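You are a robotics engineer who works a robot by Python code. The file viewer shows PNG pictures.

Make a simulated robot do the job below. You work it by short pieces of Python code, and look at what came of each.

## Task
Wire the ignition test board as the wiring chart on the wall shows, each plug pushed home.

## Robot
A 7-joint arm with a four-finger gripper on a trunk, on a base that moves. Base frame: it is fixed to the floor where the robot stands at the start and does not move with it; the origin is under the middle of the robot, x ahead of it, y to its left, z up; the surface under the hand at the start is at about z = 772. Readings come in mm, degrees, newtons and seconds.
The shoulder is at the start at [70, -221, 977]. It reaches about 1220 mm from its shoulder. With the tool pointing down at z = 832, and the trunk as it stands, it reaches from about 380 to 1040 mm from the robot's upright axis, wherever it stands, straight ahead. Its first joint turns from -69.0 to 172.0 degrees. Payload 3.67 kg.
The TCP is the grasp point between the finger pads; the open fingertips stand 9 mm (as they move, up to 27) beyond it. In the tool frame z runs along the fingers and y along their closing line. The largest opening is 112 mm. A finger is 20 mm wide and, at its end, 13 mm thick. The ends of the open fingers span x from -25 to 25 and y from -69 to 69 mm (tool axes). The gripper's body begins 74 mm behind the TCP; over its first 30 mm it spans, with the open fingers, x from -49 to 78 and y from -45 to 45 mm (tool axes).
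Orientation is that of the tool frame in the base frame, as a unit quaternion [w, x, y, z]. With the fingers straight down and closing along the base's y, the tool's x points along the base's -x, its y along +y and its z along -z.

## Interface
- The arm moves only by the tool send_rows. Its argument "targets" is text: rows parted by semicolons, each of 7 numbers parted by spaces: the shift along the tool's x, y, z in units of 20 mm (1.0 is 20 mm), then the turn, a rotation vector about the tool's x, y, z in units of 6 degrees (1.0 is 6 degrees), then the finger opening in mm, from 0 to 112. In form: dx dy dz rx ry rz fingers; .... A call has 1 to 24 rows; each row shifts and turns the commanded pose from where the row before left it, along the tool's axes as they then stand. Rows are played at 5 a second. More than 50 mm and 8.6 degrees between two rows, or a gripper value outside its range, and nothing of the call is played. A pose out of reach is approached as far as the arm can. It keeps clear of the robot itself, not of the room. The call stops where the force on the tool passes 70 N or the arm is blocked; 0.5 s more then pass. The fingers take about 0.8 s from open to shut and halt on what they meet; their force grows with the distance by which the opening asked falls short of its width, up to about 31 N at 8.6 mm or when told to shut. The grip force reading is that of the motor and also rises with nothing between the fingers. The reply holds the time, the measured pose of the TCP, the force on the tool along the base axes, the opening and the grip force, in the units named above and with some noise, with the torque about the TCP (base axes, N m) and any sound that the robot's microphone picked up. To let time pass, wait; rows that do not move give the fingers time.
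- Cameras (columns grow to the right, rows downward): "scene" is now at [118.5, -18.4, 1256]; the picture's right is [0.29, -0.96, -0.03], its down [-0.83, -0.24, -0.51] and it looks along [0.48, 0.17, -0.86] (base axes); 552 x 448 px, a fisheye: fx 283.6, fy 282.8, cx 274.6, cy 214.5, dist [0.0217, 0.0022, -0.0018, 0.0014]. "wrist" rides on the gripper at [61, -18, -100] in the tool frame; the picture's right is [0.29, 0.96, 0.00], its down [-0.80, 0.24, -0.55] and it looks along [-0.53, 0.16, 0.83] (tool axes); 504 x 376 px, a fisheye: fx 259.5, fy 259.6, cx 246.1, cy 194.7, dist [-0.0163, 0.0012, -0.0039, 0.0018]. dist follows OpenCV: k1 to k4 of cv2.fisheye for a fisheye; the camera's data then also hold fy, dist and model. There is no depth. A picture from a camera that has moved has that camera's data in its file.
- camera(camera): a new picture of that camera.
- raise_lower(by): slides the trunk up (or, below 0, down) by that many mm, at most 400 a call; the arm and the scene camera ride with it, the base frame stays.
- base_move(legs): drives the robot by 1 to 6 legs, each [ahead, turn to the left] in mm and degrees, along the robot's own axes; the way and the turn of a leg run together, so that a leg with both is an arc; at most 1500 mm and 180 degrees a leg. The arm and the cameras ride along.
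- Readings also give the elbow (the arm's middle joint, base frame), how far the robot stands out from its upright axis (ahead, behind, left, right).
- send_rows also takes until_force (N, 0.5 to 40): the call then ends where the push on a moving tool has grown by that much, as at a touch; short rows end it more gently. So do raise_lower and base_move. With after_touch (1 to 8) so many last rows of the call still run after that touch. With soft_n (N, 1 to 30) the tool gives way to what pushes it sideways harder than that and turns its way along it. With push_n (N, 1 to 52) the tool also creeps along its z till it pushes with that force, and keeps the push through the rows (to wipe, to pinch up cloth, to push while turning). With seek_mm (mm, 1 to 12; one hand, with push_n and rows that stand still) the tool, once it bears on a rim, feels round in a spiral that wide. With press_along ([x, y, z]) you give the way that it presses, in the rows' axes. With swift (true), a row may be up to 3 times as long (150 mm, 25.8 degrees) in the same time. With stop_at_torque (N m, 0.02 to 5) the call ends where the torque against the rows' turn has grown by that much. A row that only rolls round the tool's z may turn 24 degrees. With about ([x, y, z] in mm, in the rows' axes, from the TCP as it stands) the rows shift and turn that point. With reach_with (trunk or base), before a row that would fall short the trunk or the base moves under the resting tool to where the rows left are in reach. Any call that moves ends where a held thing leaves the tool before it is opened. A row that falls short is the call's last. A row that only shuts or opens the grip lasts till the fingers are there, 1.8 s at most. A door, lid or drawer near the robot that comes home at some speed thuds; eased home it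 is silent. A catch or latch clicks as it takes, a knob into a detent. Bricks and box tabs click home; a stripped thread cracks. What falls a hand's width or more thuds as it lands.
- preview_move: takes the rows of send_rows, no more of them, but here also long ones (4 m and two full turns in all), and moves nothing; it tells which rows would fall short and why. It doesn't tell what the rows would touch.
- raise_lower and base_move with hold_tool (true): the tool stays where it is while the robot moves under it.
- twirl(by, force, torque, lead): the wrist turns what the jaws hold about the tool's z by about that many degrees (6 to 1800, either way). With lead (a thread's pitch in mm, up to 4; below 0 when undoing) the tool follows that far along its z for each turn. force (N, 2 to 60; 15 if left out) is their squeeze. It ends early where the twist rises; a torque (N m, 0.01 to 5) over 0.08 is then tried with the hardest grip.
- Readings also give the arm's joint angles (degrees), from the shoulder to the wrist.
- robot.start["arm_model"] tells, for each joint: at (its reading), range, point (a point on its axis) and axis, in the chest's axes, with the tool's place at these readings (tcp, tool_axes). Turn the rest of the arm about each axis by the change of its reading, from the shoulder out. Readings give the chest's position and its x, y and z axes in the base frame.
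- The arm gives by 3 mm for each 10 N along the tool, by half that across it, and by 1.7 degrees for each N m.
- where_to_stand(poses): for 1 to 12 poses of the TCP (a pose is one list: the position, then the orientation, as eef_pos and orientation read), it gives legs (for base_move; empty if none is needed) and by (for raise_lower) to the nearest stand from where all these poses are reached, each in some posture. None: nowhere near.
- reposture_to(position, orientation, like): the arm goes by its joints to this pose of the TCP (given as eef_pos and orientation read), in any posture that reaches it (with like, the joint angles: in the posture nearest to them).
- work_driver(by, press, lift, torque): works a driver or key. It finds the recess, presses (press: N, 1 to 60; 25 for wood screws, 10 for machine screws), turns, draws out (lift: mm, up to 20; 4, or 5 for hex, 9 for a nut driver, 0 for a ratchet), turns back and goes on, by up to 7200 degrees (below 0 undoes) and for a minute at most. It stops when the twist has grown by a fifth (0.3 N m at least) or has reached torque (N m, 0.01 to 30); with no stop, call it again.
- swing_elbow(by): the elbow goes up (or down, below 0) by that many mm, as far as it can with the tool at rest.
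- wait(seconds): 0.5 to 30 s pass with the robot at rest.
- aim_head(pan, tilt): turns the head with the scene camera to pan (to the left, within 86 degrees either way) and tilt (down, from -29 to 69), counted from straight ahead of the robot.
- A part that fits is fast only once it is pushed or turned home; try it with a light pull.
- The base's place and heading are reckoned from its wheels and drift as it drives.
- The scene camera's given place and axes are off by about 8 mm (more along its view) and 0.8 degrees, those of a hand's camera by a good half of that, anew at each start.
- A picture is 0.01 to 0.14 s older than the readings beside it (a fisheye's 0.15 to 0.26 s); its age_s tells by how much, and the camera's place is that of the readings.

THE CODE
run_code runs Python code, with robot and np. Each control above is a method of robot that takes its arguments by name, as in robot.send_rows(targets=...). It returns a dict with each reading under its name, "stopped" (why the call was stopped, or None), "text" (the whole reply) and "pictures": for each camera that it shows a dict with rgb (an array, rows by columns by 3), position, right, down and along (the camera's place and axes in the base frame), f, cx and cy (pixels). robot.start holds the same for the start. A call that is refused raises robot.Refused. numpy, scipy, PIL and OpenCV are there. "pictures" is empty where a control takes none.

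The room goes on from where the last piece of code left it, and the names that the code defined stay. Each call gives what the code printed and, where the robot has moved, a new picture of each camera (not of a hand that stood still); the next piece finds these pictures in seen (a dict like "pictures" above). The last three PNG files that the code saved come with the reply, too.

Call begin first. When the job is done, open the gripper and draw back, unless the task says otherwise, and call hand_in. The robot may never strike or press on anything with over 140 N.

Request:
begin()

```text
The code runs in /workdir/runs/start0.
time: 0.0
eef_pos: [486.8, -407.3, 991.5]
orientation: [-0.016, 0.005, 1.0, 0.009]
ft_force: [-0.5, 0.4, 0.7]
torque: [0.0, 0.01, -0.01]
grip_width: 112.0
finger_force: 0.1
joint angles: [170.5, -15.1, -31.0, 126.9, 19.7, -55.5, -40.9]
elbow: [182.6, -102.2, 1472.2]
trunk travel left (down, up): [-425.0, 415.0]
robot x, y, heading: [0.7, -4.3, 0.1]
stands out: [564.0, 280.0, 300.0, 487.0]
chest position: [-0.0, -29.9, 979.4]
chest axes: [[1.0, 0.0002, 0.0001], [-0.0002, 0.9995, 0.0315], [-0.0001, -0.0315, 0.9995]]
head pan, tilt: [16.9, 60.1]
at 0 s; pictures: scene, wrist
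```

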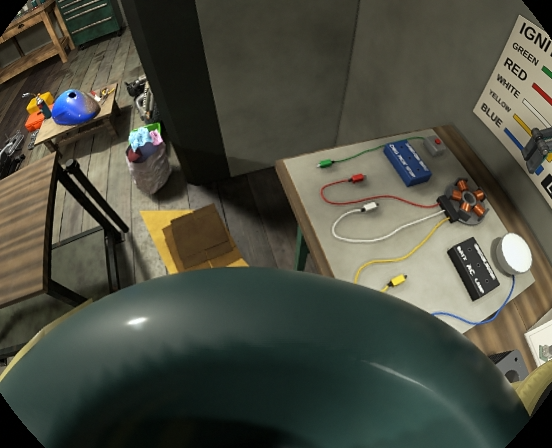

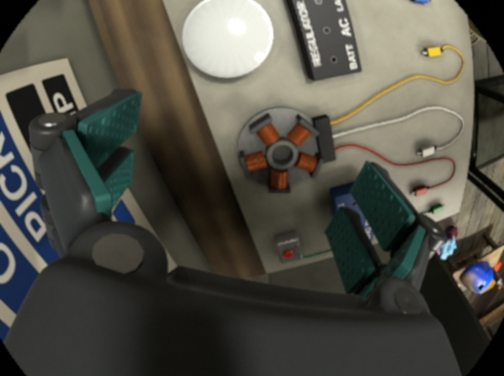

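```python
import numpy as np, cv2
from PIL import Image
print(robot.start.keys())
print(robot.start["arm_model"])
for k,v in robot.start["pictures"].items():
    print(k,{a:b for a,b in v.items() if a!='rgb'})
r=robot.aim_head(pan=-45,tilt=35)
print(r['text'])
p=robot.camera(camera='scene')['pictures']['scene']
def save(p,name,s=2,box=None):
    a=p['rgb']
    if box is not None: a=a[box[1]:box[3],box[0]:box[2]]
    Image.fromarray(a).resize((int(a.shape[1]*s),int(a.shape[0]*s)),Image.BICUBIC).save(name)
save(p,'a.png',2.5)
```

```text
dict_keys(['stopped', 'text', 'time', 'eef_pos', 'orientation', 'ft_force', 'torque', 'grip_width', 'finger_force', 'joint angles', 'elbow', 'trunk travel left (down, up)', 'robot x, y, heading', 'stands out', 'chest position', 'chest axes', 'head pan, tilt', 'pictures', 'arm_model'])
{'at': [170.52, -15.11, -31.02, 126.93, 19.65, -55.48, -40.92], 'range': [[-66.0, 170.0], [-23.0, 147.0], [-147.0, 147.0], [2.0, 144.0], [-164.0, 164.0], [-115.0, 115.0], [-172.0, 172.0]], 'point': [[70.1, -105.4, 0.2], [70.1, -190.7, 2.8], [95.0, -145.4, 150.0], [184.6, -57.8, 493.7], [300.1, -148.2, 435.2], [495.2, -334.9, 251.9], [493.4, -337.5, 197.0]], 'axis': [[0.0, -0.9995, 0.0315], [0.9863, -0.0052, -0.1648], [0.1592, 0.2905, 0.9435], [0.4714, 0.8174, -0.3312], [0.5977, -0.5722, -0.5615], [-0.662, -0.7473, 0.0568], [-0.0338, -0.046, -0.9984]], 'slides': [False, False, False, False, False, False, False], 'tcp': [487.8, -345.1, 30.8], 'tool_axes': [[-0.9994, 0.0114, 0.0333], [0.0099, 0.9989, -0.0463], [-0.0338, -0.046, -0.9984]]}
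scene {'position': array([ 118.5,  -18.4, 1256. ]), 'right': array([ 0.2913, -0.9562, -0.0301]), 'down': array([-0.829 , -0.2366, -0.5068]), 'along': array([ 0.4775,  0.1726, -0.8615]), 'f': 283.6, 'cx': 274.6, 'cy': 214.5, 'fy': 282.8, 'dist': array([ 0.0217,  0.0022, -0.0018,  0.0014]), 'model': 'fisheye', 'age_s': 0.193}
wrist {'position': array([ 429.1, -428.3, 1093.1]), 'right': array([-0.2759,  0.9609,  0.0255]), 'down': array([0.8184, 0.221 , 0.5304]), 'along': array([ 0.504 ,  0.1672, -0.8473]), 'f': 259.5, 'cx': 246.1, 'cy': 194.7, 'fy': 259.6, 'dist': array([-0.0163,  0.0012, -0.0039,  0.0018]), 'model': 'fisheye', 'age_s': 0.242}
time: 3.4
eef_pos: [485.7, -408.2, 988.1]
orientation: [-0.018, 0.005, 1.0, 0.008]
ft_force: [-0.3, -0.2, 0.3]
torque: [-0.01, -0.02, 0.01]
grip_width: 112.0
finger_force: 0.1
joint angles: [170.5, -15.0, -31.1, 127.2, 19.6, -55.2, -41.0]
elbow: [186.8, -103.5, 1471.7]
trunk travel left (down, up): [-425.0, 415.0]
robot x, y, heading: [0.7, -4.3, 0.1]
stands out: [562.0, 280.0, 300.0, 488.0]
chest position: [-0.0, -29.9, 979.4]
chest axes: [[1.0, 0.0002, 0.0001], [-0.0002, 0.9995, 0.0315], [-0.0001, -0.0315, 0.9995]]
head pan, tilt: [-45.0, 34.9]
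at 3 s; pictures: scene, wrist, a.png
```

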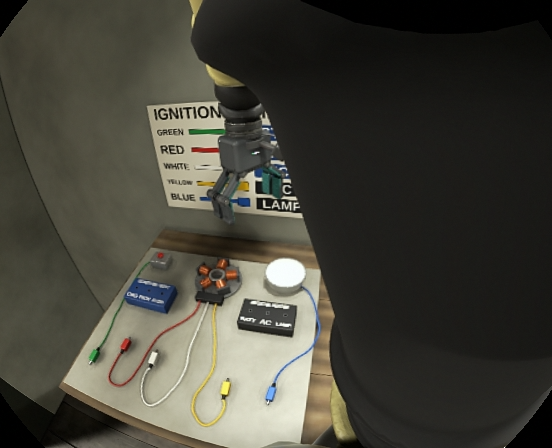

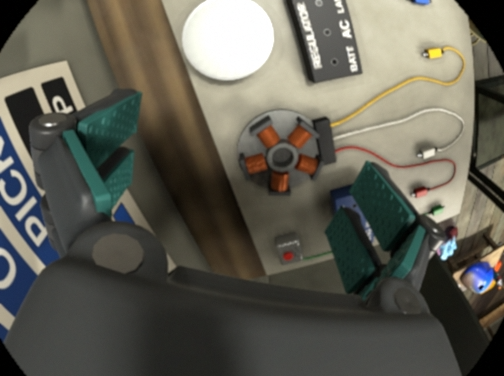

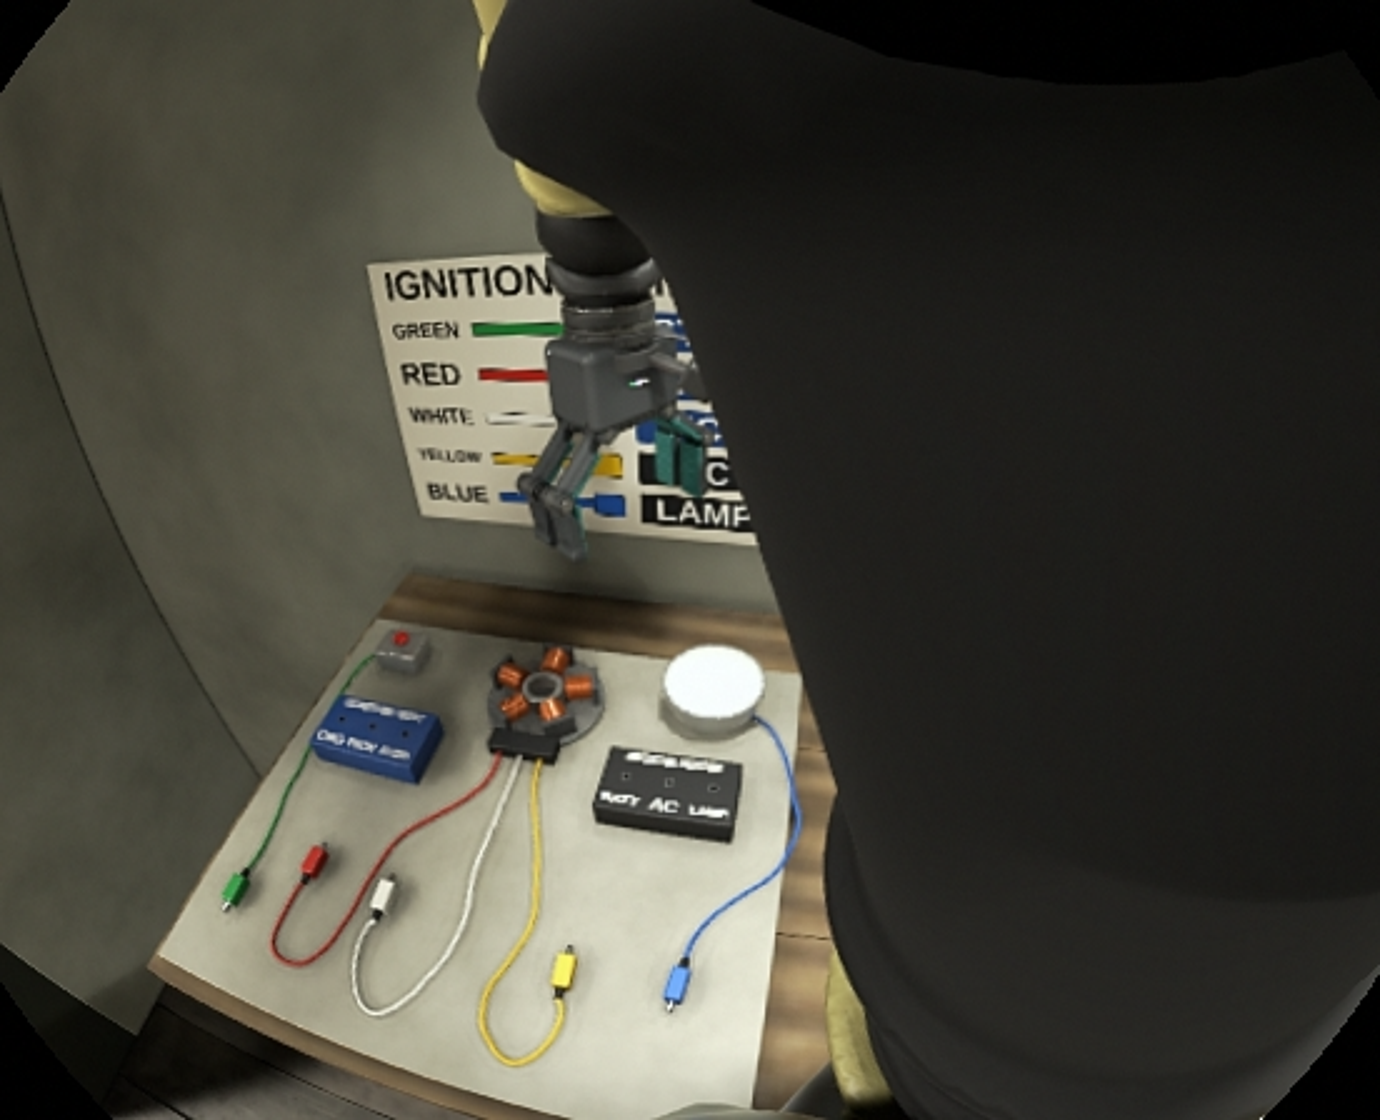

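```python
from scipy.spatial.transform import Rotation as Rot
np.set_printoptions(precision=3,suppress=True,linewidth=150)
def ray(p,u,v):
    K=np.array([[p['f'],0,p['cx']],[0,p['fy'],p['cy']],[0,0,1.]])
    x=(u-p['cx'])/p['f']; y=(v-p['cy'])/p['fy']
    td=np.hypot(x,y); k=p['dist']; t=td
    for i in range(20):
        f=t*(1+k[0]*t**2+k[1]*t**4+k[2]*t**6+k[3]*t**8)-td
        df=1+3*k[0]*t**2+5*k[1]*t**4+7*k[2]*t**6+9*k[3]*t**8
        t-=f/df
    s=np.sin(t)/td if td>1e-9 else 1
    d=x*s*np.array(p['right'])+y*s*np.array(p['down'])+np.cos(t)*np.array(p['along'])
    return d/np.linalg.norm(d)
def onz(p,u,v,z):
    d=ray(p,u,v); o=np.array(p['position']); return o+d*(z-o[2])/d[2]
def proj(p,X):
    X=np.atleast_2d(X)-np.array(p['position'])
    x=X@p['right'];y=X@p['down'];z=X@p['along']
    r=np.hypot(x,y);t=np.arctan2(r,z);k=p['dist']
    td=t*(1+k[0]*t**2+k[1]*t**4+k[2]*t**6+k[3]*t**8)
    r=np.maximum(r,1e-9)
    return np.stack([p['cx']+p['f']*td*x/r,p['cy']+p['fy']*td*y/r],1).squeeze()
def tri(obs):
    A=np.zeros((3,3));b=np.zeros(3)
    for p,u,v in obs:
        d=ray(p,u,v);M=np.eye(3)-np.outer(d,d);A+=M;b+=M@np.array(p['position'])
    X=np.linalg.solve(A,b)
    return X,[np.round(proj(p,X)-[u,v],1) for p,u,v in obs]
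ps=p
for n,(u,v) in dict(green=(235,888),red=(314,860),white=(383,897),yellow=(564,970),blue=(677,985),cFL=(160,955),cBL=(380,620),cBR=(802,675),wallL=(413,572),wallR=(775,615),tFL=(148,965),tF=(560,1115)).items():
    print(n,onz(ps,u/2.5,v/2.5,775))
for n,(u,v) in dict(chg=(342,719),pick=(372,726),x=(405,733),batt=(626,776),ac=(669,782),lamp=(713,788)).items():
    print(n,onz(ps,u/2.5,v/2.5,800))
print({a:b for a,b in ps.items() if a!='rgb'})
```

```text
green [545.922  24.163 775.   ]
red [525.841 -52.606 775.   ]
white [455.734 -86.487 775.   ]
yellow [ 312.952 -161.92   775.   ]
blue [ 248.256 -213.129  775.   ]
cFL [526.789 115.784 775.   ]
cBL [ 765.618 -246.118  775.   ]
cBR [ 378.803 -514.034  775.   ]
wallL [ 817.297 -317.993  775.   ]
wallR [ 454.622 -563.705  775.   ]
tFL [524.378 130.428 775.   ]
tF [231.373 -88.778 775.   ]
chg [ 630.935 -144.776  800.   ]
pick [ 602.228 -164.93   800.   ]
x [ 572.692 -186.138  800.   ]
batt [ 399.68 -304.34  800.  ]
ac [ 370.159 -325.209  800.   ]
lamp [ 340.204 -345.851  800.   ]
{'position': array([ 118.2, -108.8, 1290.8]), 'right': array([-0.707, -0.707, -0.022]), 'down': array([-0.404,  0.43 , -0.807]), 'along': array([ 0.58 , -0.562, -0.59 ]), 'f': 283.6, 'cx': 274.6, 'cy': 214.5, 'fy': 282.8, 'dist': array([ 0.022,  0.002, -0.002,  0.001]), 'model': 'fisheye', 'age_s': 0.21}
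at 3 s; pictures: none, as the robot has not moved
```

```python
def q2R(q): return Rot.from_quat([q[1],q[2],q[3],q[0]]).as_matrix()
def R2q(R):
    q=Rot.from_matrix(R).as_quat(); return [float(q[3]),float(q[0]),float(q[1]),float(q[2])]
S={}
def upd(r):
    S['r']=r;S['p']=np.array(r['eef_pos'],float);S['R']=q2R(r['orientation']);return r
def brief(r):
    print('t',r['time'],'pos',r['eef_pos'],'q',r['orientation'],'F',r['ft_force'],'T',r['torque'],'w',r['grip_width'],'ff',r['finger_force'],'stop',r['stopped']);print('   J',r['joint angles'],'elbow',r['elbow'])
def mkrows(p0,R0,p1,R1,g,step=30,astep=6,n=None):
    rv=Rot.from_matrix(R0.T@R1).as_rotvec()
    if n is None: n=int(max(1,np.ceil(np.linalg.norm(p1-p0)/step),np.ceil(np.degrees(np.linalg.norm(rv))/astep)))
    rows=[];R=R0.copy()
    for i in range(n):
        d=R.T@(p1-p0)/n
        rows.append(list(d/20)+list(np.degrees(rv)/n/6)+[g])
        R=R@Rot.from_rotvec(rv/n).as_matrix()
    return rows
def txt(rows): return '; '.join(' '.join('%.4f'%x for x in r) for r in rows)
G=[112]
def goto(p1=None,R1=None,g=None,step=30,astep=6,quiet=False,**kw):
    if g is None: g=G[0]
    G[0]=g
    p1=S['p'] if p1 is None else np.array(p1,float); R1=S['R'] if R1 is None else R1
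    rows=mkrows(S['p'],S['R'],p1,R1,g,step,astep)
    for i in range(0,len(rows),24):
        r=upd(robot.send_rows(targets=txt(rows[i:i+24]),**kw))
        if r['stopped']: break
    if not quiet: brief(r)
    return r
def prev(p1,R1,p0=None,R0=None):
    rows=mkrows(S['p'],S['R'],np.array(p1,float),R1,G[0],n=8)
    return robot.preview_move(targets=txt(rows))['text']
def Rz(a): return Rot.from_euler('z',a,degrees=True).as_matrix()
Rdown=np.array([[-1,0,0],[0,1,0],[0,0,-1.]])
upd(robot.wait(seconds=0.5))
print(prev([470,-200,990],Rz(-55)@Rdown))
```

```text
would fall short: row 1, 2, 3, 4, 5, 6, 7, 8 (row 1: the arm would meet the robot's body; short by 17.0 mm and 5.0 degrees; another posture of the arm reaches the last pose; with reach_with the robot looks for a place from which the rows are in reach)
at 4 s; pictures: scene, wrist
```

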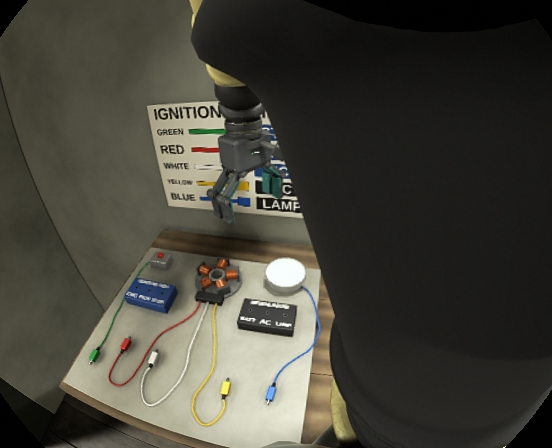

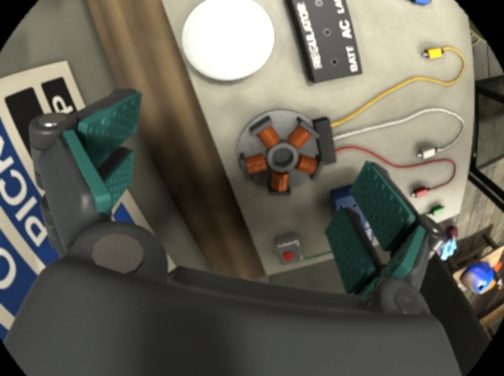

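```python
ims=[]
for pan,tilt in [(0,25),(80,35),(-86,50),(40,45)]:
    robot.aim_head(pan=pan,tilt=tilt)
    p=robot.camera(camera='scene')['pictures']['scene']; ims.append(p)
a=np.vstack([np.hstack([ims[0]['rgb'],ims[1]['rgb']]),np.hstack([ims[2]['rgb'],ims[3]['rgb']])])
Image.fromarray(a).resize((int(a.shape[1]*1.4),int(a.shape[0]*1.4)),Image.BICUBIC).save('a.png')
room=ims
```

```text
at 11 s; pictures: scene, wrist, a.png
```

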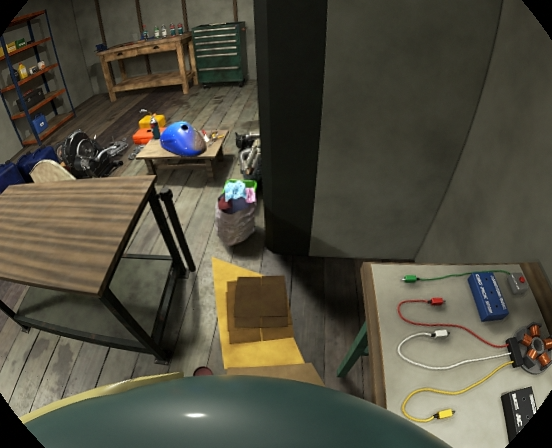

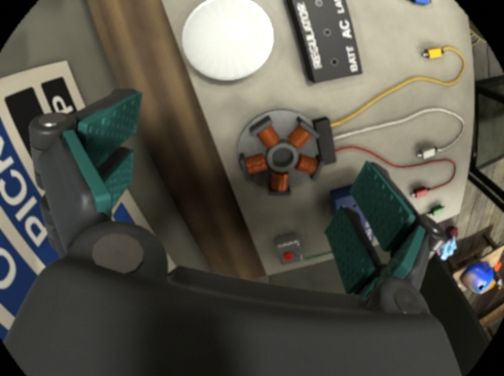

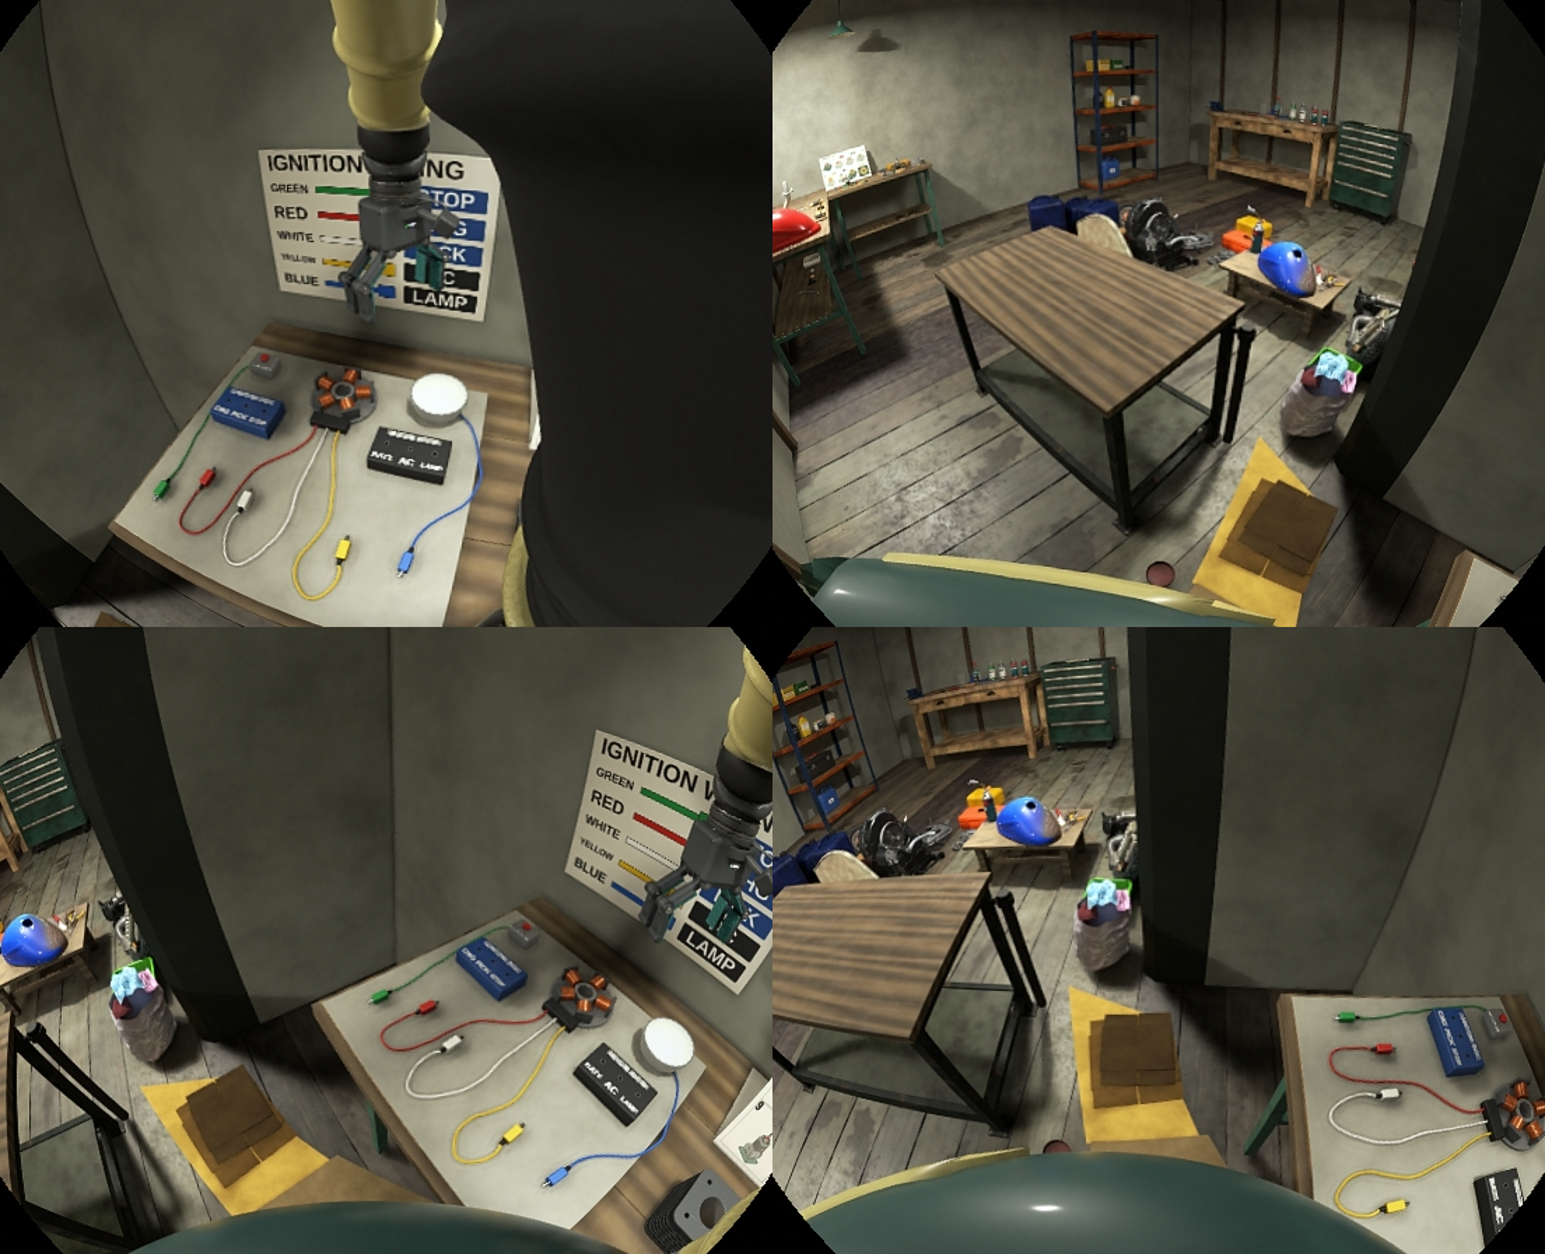

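```python
AM=robot.start['arm_model']
AT=np.array(AM['at']);PT=np.array(AM['point']);AX=np.array(AM['axis']);AX/=np.linalg.norm(AX,axis=1)[:,None];RNG=np.array(AM['range'])
TCP0=np.array(AM['tcp']);TA=np.array(AM['tool_axes']).T
U_,_,V_=np.linalg.svd(TA);TA=U_@V_
def fk(q,ch=None):
    R=np.eye(3);t=np.zeros(3);pts=[];axs=[]
    for i in range(7):
        pts.append(R@PT[i]+t);axs.append(R@AX[i])
        Ri=Rot.from_rotvec(AX[i]*np.radians(q[i]-AT[i])).as_matrix()
        t=t+R@(PT[i]-Ri@PT[i]);R=R@Ri
    p=R@TCP0+t;Rt=R@TA;pts=np.array(pts);axs=np.array(axs)
    if ch is not None:
        cp,cR=ch;p=cR@p+cp;Rt=cR@Rt;pts=pts@cR.T+cp;axs=axs@cR.T
    return p,Rt,pts,axs
def chest(r=None):
    r=r or S['r'];return np.array(r['chest position']),np.array(r['chest axes']).T
def ik(p,R,q0,ch,it=80):
    q=np.array(q0,float)
    for k in range(it):
        pp,RR,pts,axs=fk(q,ch)
        e=np.r_[(p-pp)/300,Rot.from_matrix(R@RR.T).as_rotvec()]
        if np.linalg.norm(e)<1e-3: return q
        J=np.vstack([np.cross(axs,pp-pts).T/300,axs.T])
        dq=J.T@np.linalg.solve(J@J.T+0.003*np.eye(6),e)
        m=np.abs(dq).max()
        if m>0.4:dq*=0.4/m
        q=np.clip(q+np.degrees(dq),RNG[:,0]+3,RNG[:,1]-3)
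    return None
r=upd(robot.wait(seconds=1));brief(r)
print(fk(r['joint angles'],chest())[:3])
print(fk(np.zeros(7),chest()))
rng=np.random.default_rng(0)
def iks(p,R,ch,n=30):
    out=[]
    for i in range(n):
        q=ik(np.array(p,float),R,rng.uniform(RNG[:,0],RNG[:,1]),ch)
        if q is not None: out.append(q)
    return out
for q in sorted(iks([470,-200,950],Rz(-55)@Rdown,chest(),60),key=lambda q:q[0]): print(q.round(0),fk(q,chest())[2][3].round(0))
```

```text
t 12.4 pos [485.7, -408.2, 988.1] q [-0.018, 0.005, 1.0, 0.008] F [0.4, -0.6, -0.2] T [-0.02, 0.03, 0.01] w 112.0 ff 0.2 stop None
   J [170.5, -15.0, -31.1, 127.2, 19.6, -55.2, -41.0] elbow [185.6, -108.1, 1471.8]
(array([ 486.079, -376.643,  997.312]), array([[-0.999,  0.011, -0.034],
       [ 0.011,  1.   , -0.014],
       [ 0.034, -0.015, -0.999]]), array([[  70.121, -135.24 ,  976.287],
       [  70.138, -220.579,  976.199],
       [  95.079, -180.223, 1124.822],
       [ 184.748, -104.201, 1471.248],
       [ 299.759, -192.805, 1409.148],
       [ 493.621, -373.459, 1218.619],
       [ 491.785, -374.317, 1163.665]]))
(array([  70.076, -220.612, -245.089]), array([[-1.,  0., -0.],
       [ 0.,  1., -0.],
       [ 0., -0., -1.]]), array([[  70.121, -135.24 ,  976.287],
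       [  70.123, -220.579,  976.374],
       [  70.047, -220.607,  820.362],
       [  33.528, -220.619,  456.361],
       [  70.077, -220.693,  302.742],
       [  69.987, -220.646,  -23.631],
       [  70.071, -220.663,  -78.621]]), array([[ 0., -1.,  0.],
       [-1., -0.,  0.],
       [-0., -0., -1.],
       [-0.,  1., -0.],
       [-0., -0., -1.],
       [ 0., -1.,  0.],
       [-0., -0., -1.]]))
[-62. 120. -93. 136. -64. -95. 131.] [ 324. -655. 1112.]
[ -43.  122. -113.  136.  -61.  -86.  127.] [ 288. -646. 1185.]
[ -18.  135. -144.  136.  128.   68.  -66.] [ 214. -576. 1330.]
[ -18.  135. -144.  136.  -52.  -68.  114.] [ 214. -576. 1330.]
[ 87.  56. 123. 136. 112. 112. -41.] [ 388. -633.  979.]
[ 87.  56. 123. 136. 112. 112. -41.] [ 388. -633.  979.]
[ 87.  56. 123. 136. 112. 112. -41.] [ 388. -633.  979.]
[ 87.  56. 123. 136. 112. 112. -41.] [ 388. -633.  979.]
[  87.   56.  123.  136.  -68. -112.  139.] [ 388. -634.  979.]
[  87.   56.  123.  136.  -68. -112.  139.] [ 388. -634.  979.]
[  87.   56.  123.  136.  -68. -112.  139.] [ 388. -634.  979.]
[ 88.  56. 121. 136. 112. 111. -42.] [ 385. -636.  987.]
[ 97.  59. 112. 136. 113. 106. -44.] [ 367. -647. 1025.]
[ 98.  59. 111. 136. 113. 106. -44.] [ 365. -647. 1028.]
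[ 99.  59. 109. 136. 113. 105. -44.] [ 361. -649. 1037.]
[148.  55.  54. 136. -58. -79. 123.] [ 260. -628. 1240.]
[165.  43.  33. 136. -50. -66. 112.] [ 204. -560. 1348.]
[166.  41.  31. 136. -48. -64. 110.] [ 197. -548. 1362.]
[167.  40.  30. 136. -47. -63. 109.] [ 193. -541. 1368.]
[167.  40.  30. 136. 133.  63. -71.] [ 193. -541. 1369.]
[167.  40.  30. 136. -47. -63. 109.] [ 193. -541. 1368.]
at 12 s; pictures: scene, wrist
```

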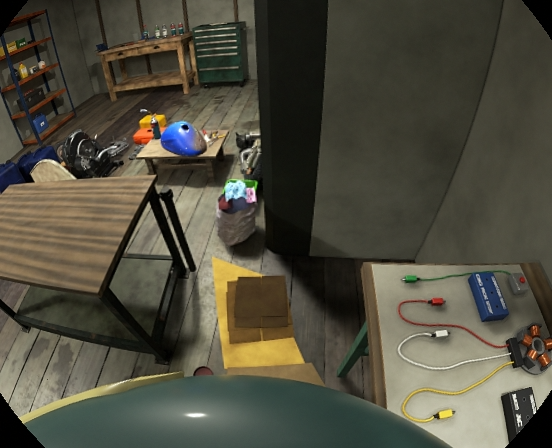

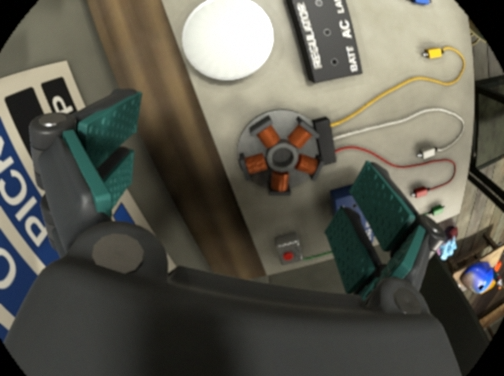

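```python
cp0=np.array(robot.start['chest position']);cR0=np.array(robot.start['chest axes']).T
PT=(np.array(AM['point'])@cR0.T)+cp0; AX=np.array(AM['axis'])@cR0.T;AX/=np.linalg.norm(AX,axis=1)[:,None]
TCP0=cR0@np.array(AM['tcp'])+cp0; TA=cR0@np.array(AM['tool_axes']).T
U_,_,V_=np.linalg.svd(TA);TA=U_@V_
off=np.array([0,1.0,976.4]);PT=PT-off;TCP0=TCP0-off
print(fk(S['r']['joint angles'],chest())[:2],S['p'],S['R'])
robot.aim_head(pan=-35,tilt=25)
r=upd(robot.send_rows(targets='0 0 0 0 0 0 14;0 0 0 0 0 0 14'));G[0]=14
robot.wait(seconds=1.5);brief(r)
ps=robot.camera(camera='scene')['pictures']['scene'];pw=robot.camera(camera='wrist')['pictures']['wrist']
u,v=proj(ps,S['p']);print(u,v)
save(ps,'a.png',6,(int(u-80),int(v-110),int(u+80),int(v+50)));save(pw,'b.png',2.5)
```

```text
(array([ 486.153, -407.915,  988.454]), array([[-0.999,  0.01 , -0.034],
       [ 0.01 ,  1.   ,  0.017],
       [ 0.035,  0.017, -0.999]])) [ 485.7 -408.2  988.1] [[-0.999  0.01  -0.036]
 [ 0.01   1.     0.016]
 [ 0.036  0.016 -0.999]]
t 15.7 pos [487.4, -406.8, 990.3] q [-0.019, 0.007, 1.0, 0.008] F [0.2, 0.0, -0.2] T [0.0, 0.0, 0.03] w 13.8 ff 0.0 stop None
   J [170.4, -15.2, -30.9, 127.1, 19.7, -55.5, -40.7] elbow [180.6, -101.8, 1471.4]
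493.9949212944382 243.55640042414052
at 17 s; pictures: scene, wrist, a.png, b.png
```

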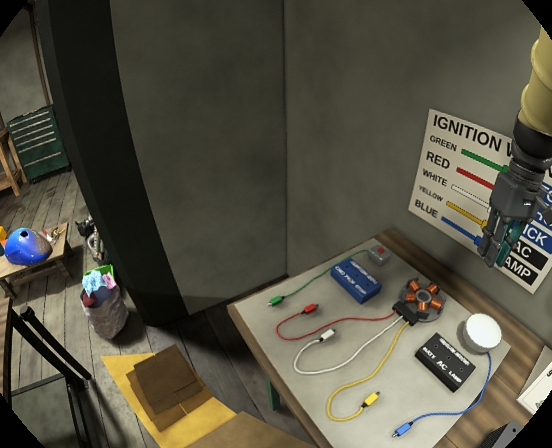

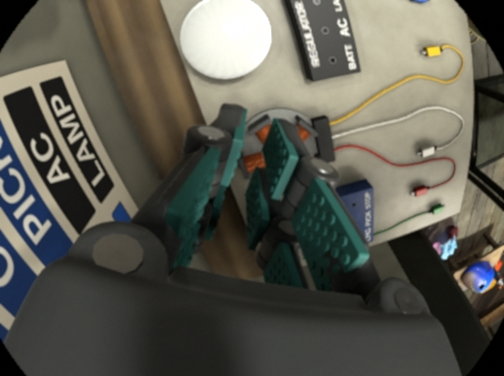

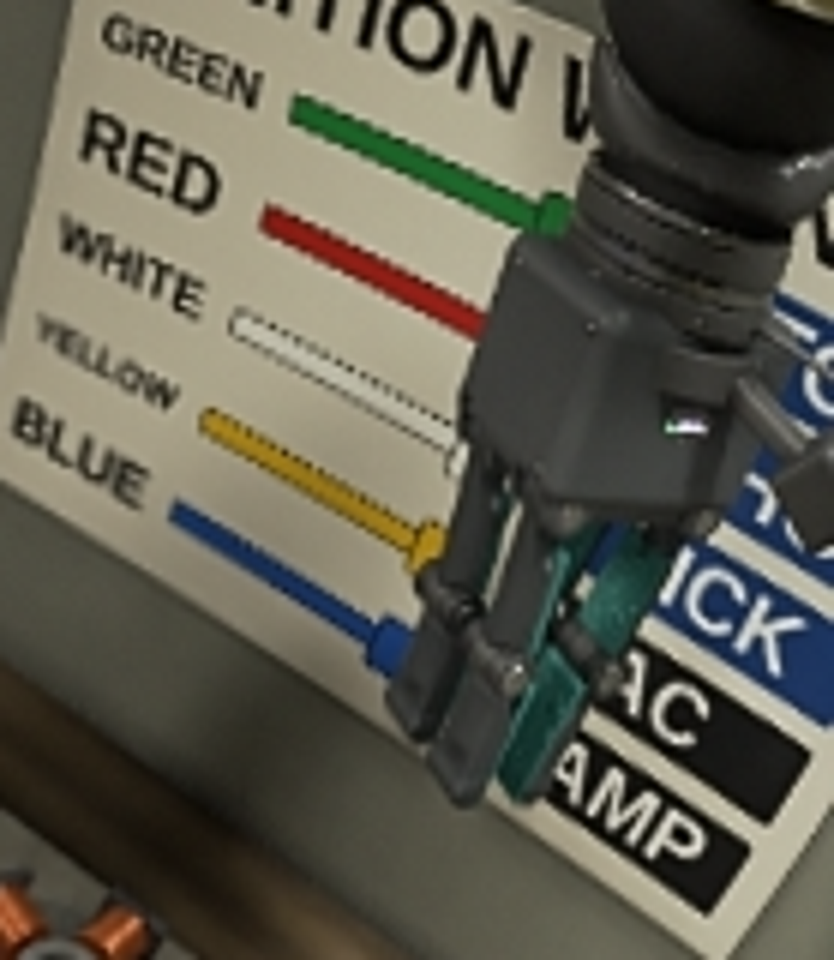

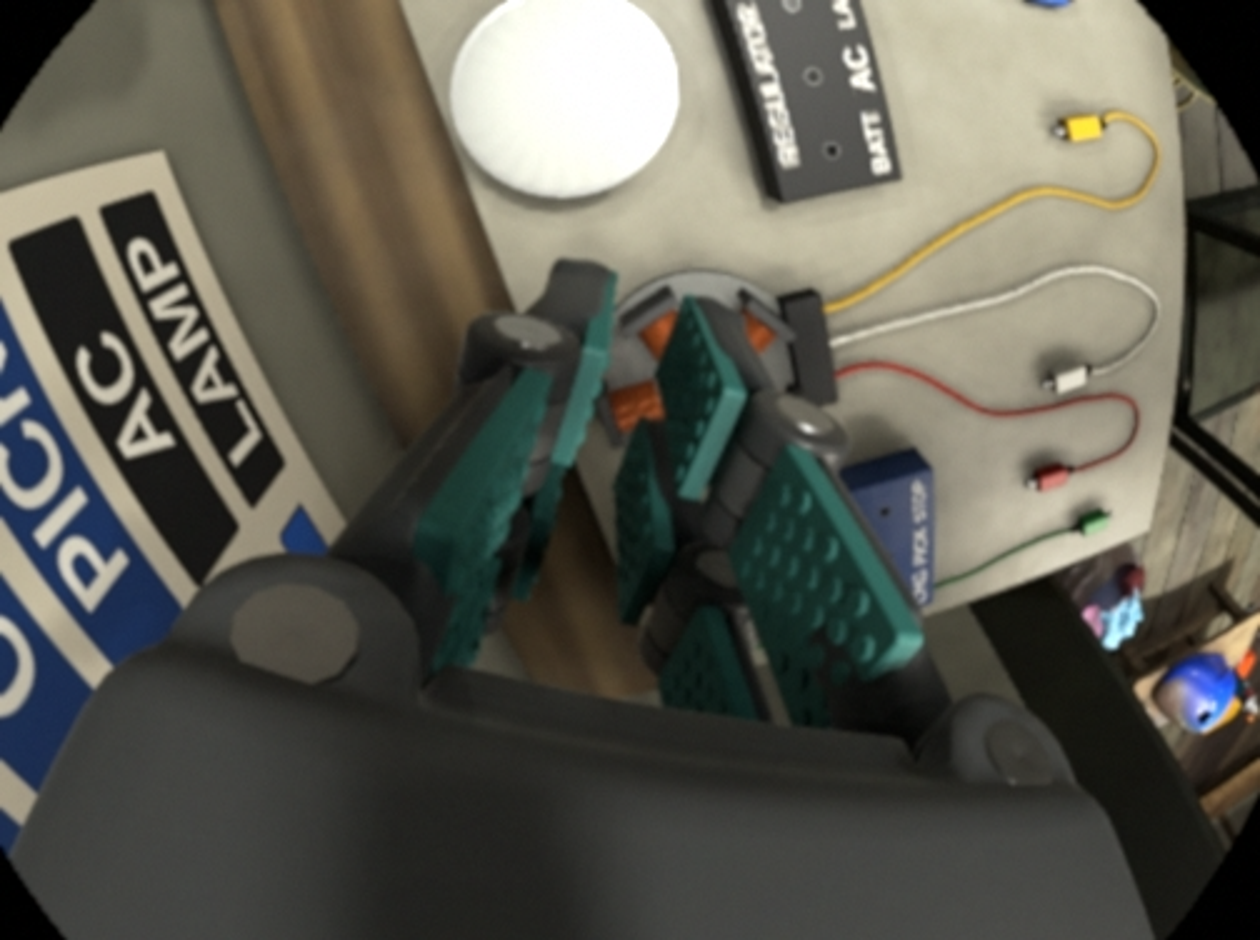

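```python
def toolcam(p,r=None):
    P,R=(S['p'],S['R']) if r is None else (np.array(r['eef_pos']),q2R(r['orientation']))
    c=dict(p);c['position']=R.T@(np.array(p['position'])-P)
    for k in('right','down','along'):c[k]=R.T@np.array(p[k])
    return c
r=upd(robot.camera(camera='wrist'));pw=r['pictures']['wrist']
tc=toolcam(pw);print(tc['position'],tc['right'],tc['down'],tc['along'])
def onplane(p,u,v,p0,n):
    d=ray(p,u,v);o=np.array(p['position']);n=np.array(n,float);return o+d*((np.array(p0)-o)@n)/(d@n)
for uv in [(690,297),(660,372),(730,395),(685,497),(643,420),(618,470),(660,545),(625,622)]:
    print(uv,onplane(tc,uv[0]/2.5-.3,uv[1]/2.5-.3,[0,7,0],[0,1,0]))
for uv in [(615,277),(606,350),(575,462),(525,595)]:
    print(uv,onplane(tc,uv[0]/2.5-.3,uv[1]/2.5-.3,[0,-7,0],[0,1,0]))
def ortho(p,x0,x1,y0,y1,z,res):
    xs=np.arange(x1,x0,-res);ys=np.arange(y1,y0,-res)
    X,Y=np.meshgrid(xs,ys,indexing='ij')
    uv=proj(p,np.stack([X.ravel(),Y.ravel(),np.full(X.size,z)],1)).reshape(X.shape+(2,)).astype(np.float32)
    return cv2.remap(p['rgb'],uv[...,0],uv[...,1],cv2.INTER_CUBIC)
o=[]
for pan,tilt in [(86,55),(-86,55)]:
    robot.aim_head(pan=pan,tilt=tilt);robot.wait(seconds=3)
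    p=robot.camera(camera='scene')['pictures']['scene'];room.append(p)
Image.fromarray(np.hstack([room[-2]['rgb'],room[-1]['rgb']])).resize((1656,672),Image.BICUBIC).save('a.png')
a=ortho(room[-2],-1500,1500,-1000,2000,0,3).copy()
for k in range(0,1000,100): cv2.line(a,(k+67,0),(k+67,999),(255,0,0),1);cv2.line(a,(0,k),(999,k),(255,0,0),1)
cv2.circle(a,(667,500),100,(255,255,0),2)
Image.fromarray(a).save('b.png')
```

```text
Traceback (most recent call last):
  File "code7", line 7, in <module>
    r=upd(robot.camera(camera='wrist'));pw=r['pictures']['wrist']
  File "code3", line 7, in upd
    S['r']=r;S['p']=np.array(r['eef_pos'],float);S['R']=q2R(r['orientation']);return r
                             ~^^^^^^^^^^^
KeyError: 'eef_pos'
at 17 s; pictures: none, as the robot has not moved
```

```python
def snap(cam='wrist',w=0.5):
    r=upd(robot.wait(seconds=w));p=robot.camera(camera=cam)['pictures'][cam];p['P']=S['p'].copy();p['R']=S['R'].copy();return p
pw=snap()
tc=toolcam(pw);print(tc['position'],tc['right'],tc['down'],tc['along'])
def onplane(p,u,v,p0,n):
    d=ray(p,u,v);o=np.array(p['position']);n=np.array(n,float);return o+d*((np.array(p0)-o)@n)/(d@n)
for uv in [(690,297),(660,372),(730,395),(685,497),(643,420),(618,470),(660,545),(625,622)]:
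    print(uv,onplane(tc,uv[0]/2.5-.3,uv[1]/2.5-.3,[0,7,0],[0,1,0]))
for uv in [(615,277),(606,350),(575,462),(525,595)]:
    print(uv,onplane(tc,uv[0]/2.5-.3,uv[1]/2.5-.3,[0,-7,0],[0,1,0]))
def ortho(p,x0,x1,y0,y1,z,res):
    xs=np.arange(x1,x0,-res);ys=np.arange(y1,y0,-res)
    X,Y=np.meshgrid(xs,ys,indexing='ij')
    uv=proj(p,np.stack([X.ravel(),Y.ravel(),np.full(X.size,z)],1)).reshape(X.shape+(2,)).astype(np.float32)
    return cv2.remap(p['rgb'],uv[...,0],uv[...,1],cv2.INTER_CUBIC)
o=[]
for pan,tilt in [(86,55),(-86,55)]:
    robot.aim_head(pan=pan,tilt=tilt);robot.wait(seconds=4)
    p=robot.camera(camera='scene')['pictures']['scene'];room.append(p)
Image.fromarray(np.hstack([room[-2]['rgb'],room[-1]['rgb']])).resize((1656,672),Image.BICUBIC).save('a.png')
a=ortho(room[-2],-1500,1500,-1000,2000,0,3).copy()
for k in range(0,1000,100): cv2.line(a,(k+67,0),(k+67,999),(255,0,0),1);cv2.line(a,(0,k),(999,k),(255,0,0),1)
cv2.circle(a,(667,500),100,(255,255,0),2)
Image.fromarray(a).save('b.png')
```

```text
[ 61.94  -18.142 -99.049] [ 0.288  0.957 -0.   ] [-0.796  0.24  -0.556] [-0.532  0.16   0.832]
(690, 297) [29.891  7.    26.371]
(660, 372) [11.266  7.    29.037]
(730, 395) [ 31.047   7.    -21.795]
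(685, 497) [ 13.486   7.    -21.256]
(643, 420) [-0.691  7.    28.533]
(618, 470) [-19.759   7.     36.675]
(660, 545) [  2.556   7.    -19.405]
(625, 622) [-16.019   7.    -18.936]
(615, 277) [24.213 -7.    46.415]
(606, 350) [18.538 -7.    14.037]
(575, 462) [-2.108 -7.     6.299]
(525, 595) [-60.879  -7.     29.122]
at 30 s; pictures: scene, wrist, a.png, b.png
```

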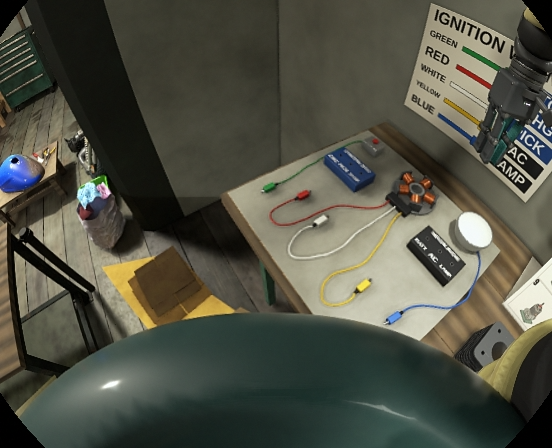

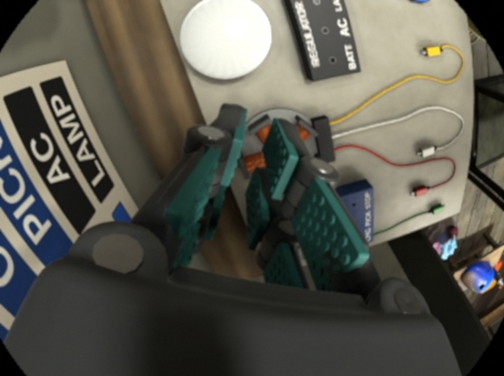

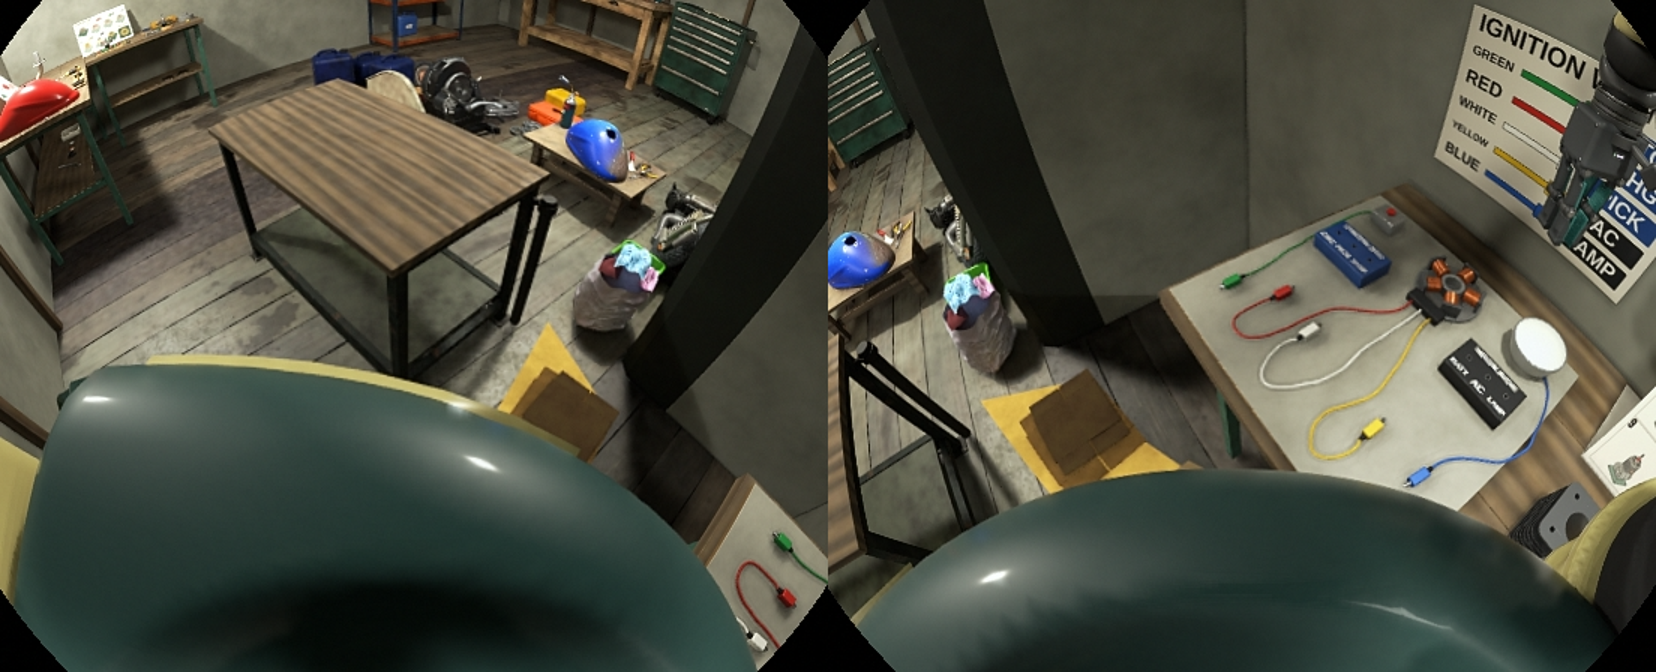

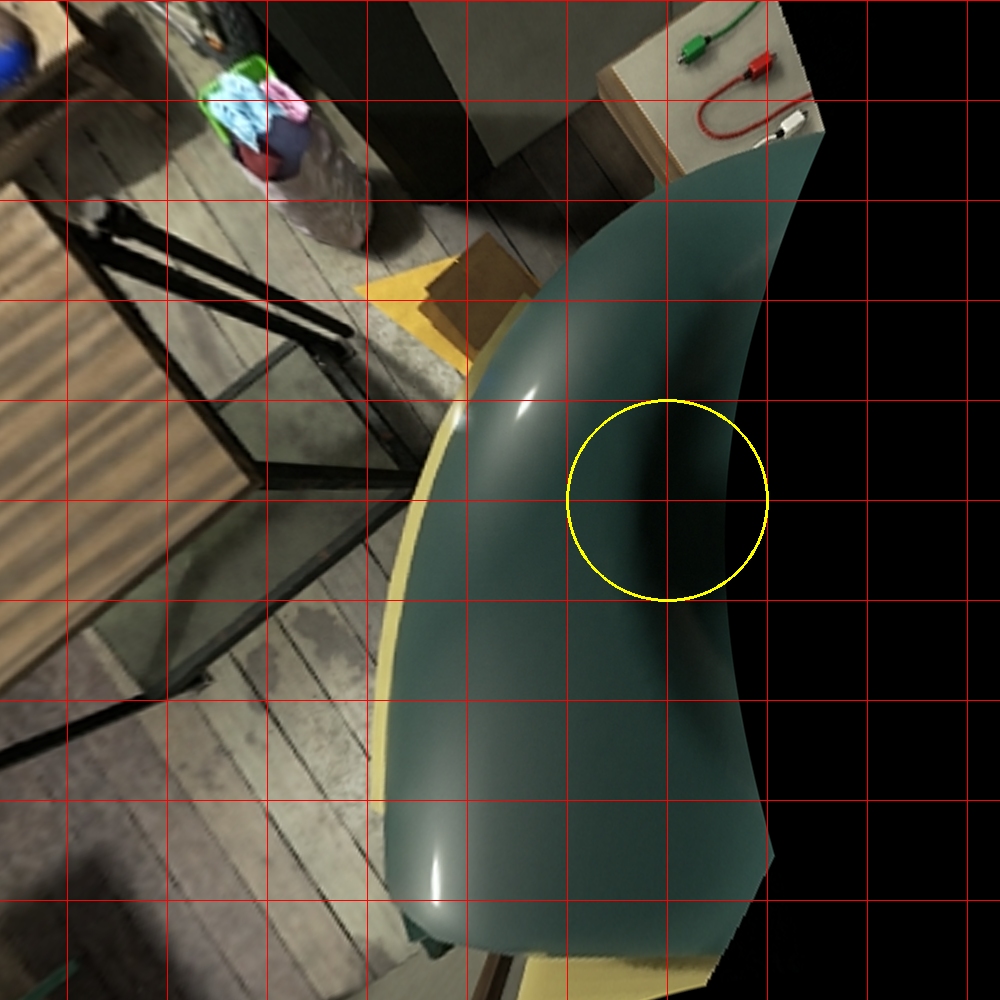

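```python
r=robot.aim_head(pan=-40,tilt=-25);print(r['head pan, tilt'])
robot.wait(seconds=1)
ev=np.array([0.572,-0.820,0]);eu=np.array([-0.820,-0.572,0]);Z=np.array([0,0,1.])
def uv2(u,v,z): return u*eu+v*ev+z*Z
def unit(a): a=np.array(a,float);return a/np.linalg.norm(a)
def Rxz(x,z):
    z=unit(z);x=unit(x-z*(x@z));return np.stack([x,np.cross(z,x),z],1)
def Rpick(a,th):
    t=np.radians(th);z=-Z*np.cos(t)+a*np.sin(t);return Rxz(-a,z)
def Rins(b,th):
    t=np.radians(th);z=b*np.cos(t)-Z*np.sin(t);return Rxz(Z,z)
keys=dict(green=(uv2(-461,310,803),Rpick(-ev,8)),red=(uv2(-401,325,803),Rpick(ev,8)),white=(uv2(-324,315,803),Rpick(ev,8)),yellow=(uv2(-164,295,803),Rpick(ev,8)),blue=(uv2(-82,335,803),Rpick(-ev,8)),
 chg=(uv2(-435,455,838),Rins(ev,8)),stop=(uv2(-363,455,838),Rins(ev,8)),ac=(uv2(-118,455,835),Rins(ev,8)),lamp=(uv2(-82,455,835),Rins(ev,8)))
def chs(u,v,h,dz): return (uv2(u,v,979.4+dz),Rz(h))
for cand in [(50,-250,-15,350),(50,-250,-35,350),(-50,-280,-30,350)]:
    ch=chs(*cand);print(cand)
    for k,(P,R) in keys.items():
        qs=[q for q in iks(P,R,ch,25) if -60<q[0]<110 and abs(q[2])<110]
        qs=sorted(qs,key=lambda q:abs(q[1]-35)+abs(q[4])*.5)
        if qs:
            q=qs[0];e=fk(q,ch)[2][3];print('  ',k,q.round(0),'elbow uvz',round(e@eu),round(e@ev),round(e[2]))
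        else: print('  ',k,None)
```

```text
[1.7, 53.3]
(50, -250, -15, 350)
   green [ 60.  22. 100.  81.  71.  83.  98.] elbow uvz 14 380 1089
   red [ 51.  25. 109.  93.  47.  93. -79.] elbow uvz 75 363 1032
   white [ 83.  31.  62. 104.  68.  65. -58.] elbow uvz 61 450 1259
   yellow [ 99.  35.  37. 121.  60.  51. -43.] elbow uvz 108 462 1367
   blue [109.  38.  20. 118.  88.  29. 107.] elbow uvz 153 457 1433
   chg [ 72.  13.  61.  79.   8. 106. 130.] elbow uvz -70 371 1151
   stop [ 70.  21.  62.  89.   2. 109. 130.] elbow uvz -4 400 1145
   ac [  95.   -3.    2.  112.   44.   96. -169.] elbow uvz -184 324 1334
   lamp [  94.    2.    2.  114.   39.  100. -169.] elbow uvz -150 354 1327
(50, -250, -35, 350)
   green [  95.  -18.   37.   65.  -43.  -47. -101.] elbow uvz -106 287 1343
   red [ 62.   4.  91.  80.  54.  86. -82.] elbow uvz 75 324 1084
   white [ 50.  11. 103.  92.  43.  95. -86.] elbow uvz 157 294 1006
   yellow None
   blue [ 58.  39.  94. 108.  69.  82.  89.] elbow uvz 391 335 1104
   chg [ 39.  -6. 107.  65. 133. -85. -86.] elbow uvz 38 175 938
   stop [ 58.   3.  77.  77. -18.  99. 111.] elbow uvz 79 302 1047
   ac [ 78.  18.  45. 104.  -1. 108. 139.] elbow uvz 191 395 1199
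   lamp [ 67.  29.  60. 106. -17. 105. 124.] elbow uvz 301 367 1126
(-50, -280, -30, 350)
   green [ 107.  -20.   14.   82.   -3.  -30. -128.] elbow uvz -249 228 1440
   red [  72.   20.   78.   94. -117.  -76.  106.] elbow uvz 51 369 1170
   white [ 78.  27.  69. 104.  64.  71. -69.] elbow uvz 106 385 1213
   yellow [ 101.   27.   34.  119. -119.  -46.  128.] elbow uvz 119 395 1389
   blue [ 45.  54. 108. 113.  67.  83.  81.] elbow uvz 382 269 1105
   chg [ 70.   8.  61.  81.  -0. 101. 126.] elbow uvz -48 332 1139
   stop [ 74.  13.  55.  90.   1. 104. 131.] elbow uvz -4 356 1166
   ac [ 75.  36.  47. 110. -12. 105. 136.] elbow uvz 206 374 1194
   lamp [ 88.  24.  24. 112.   4. 106. 158.] elbow uvz 98 396 1282
at 32 s; pictures: scene, wrist
```

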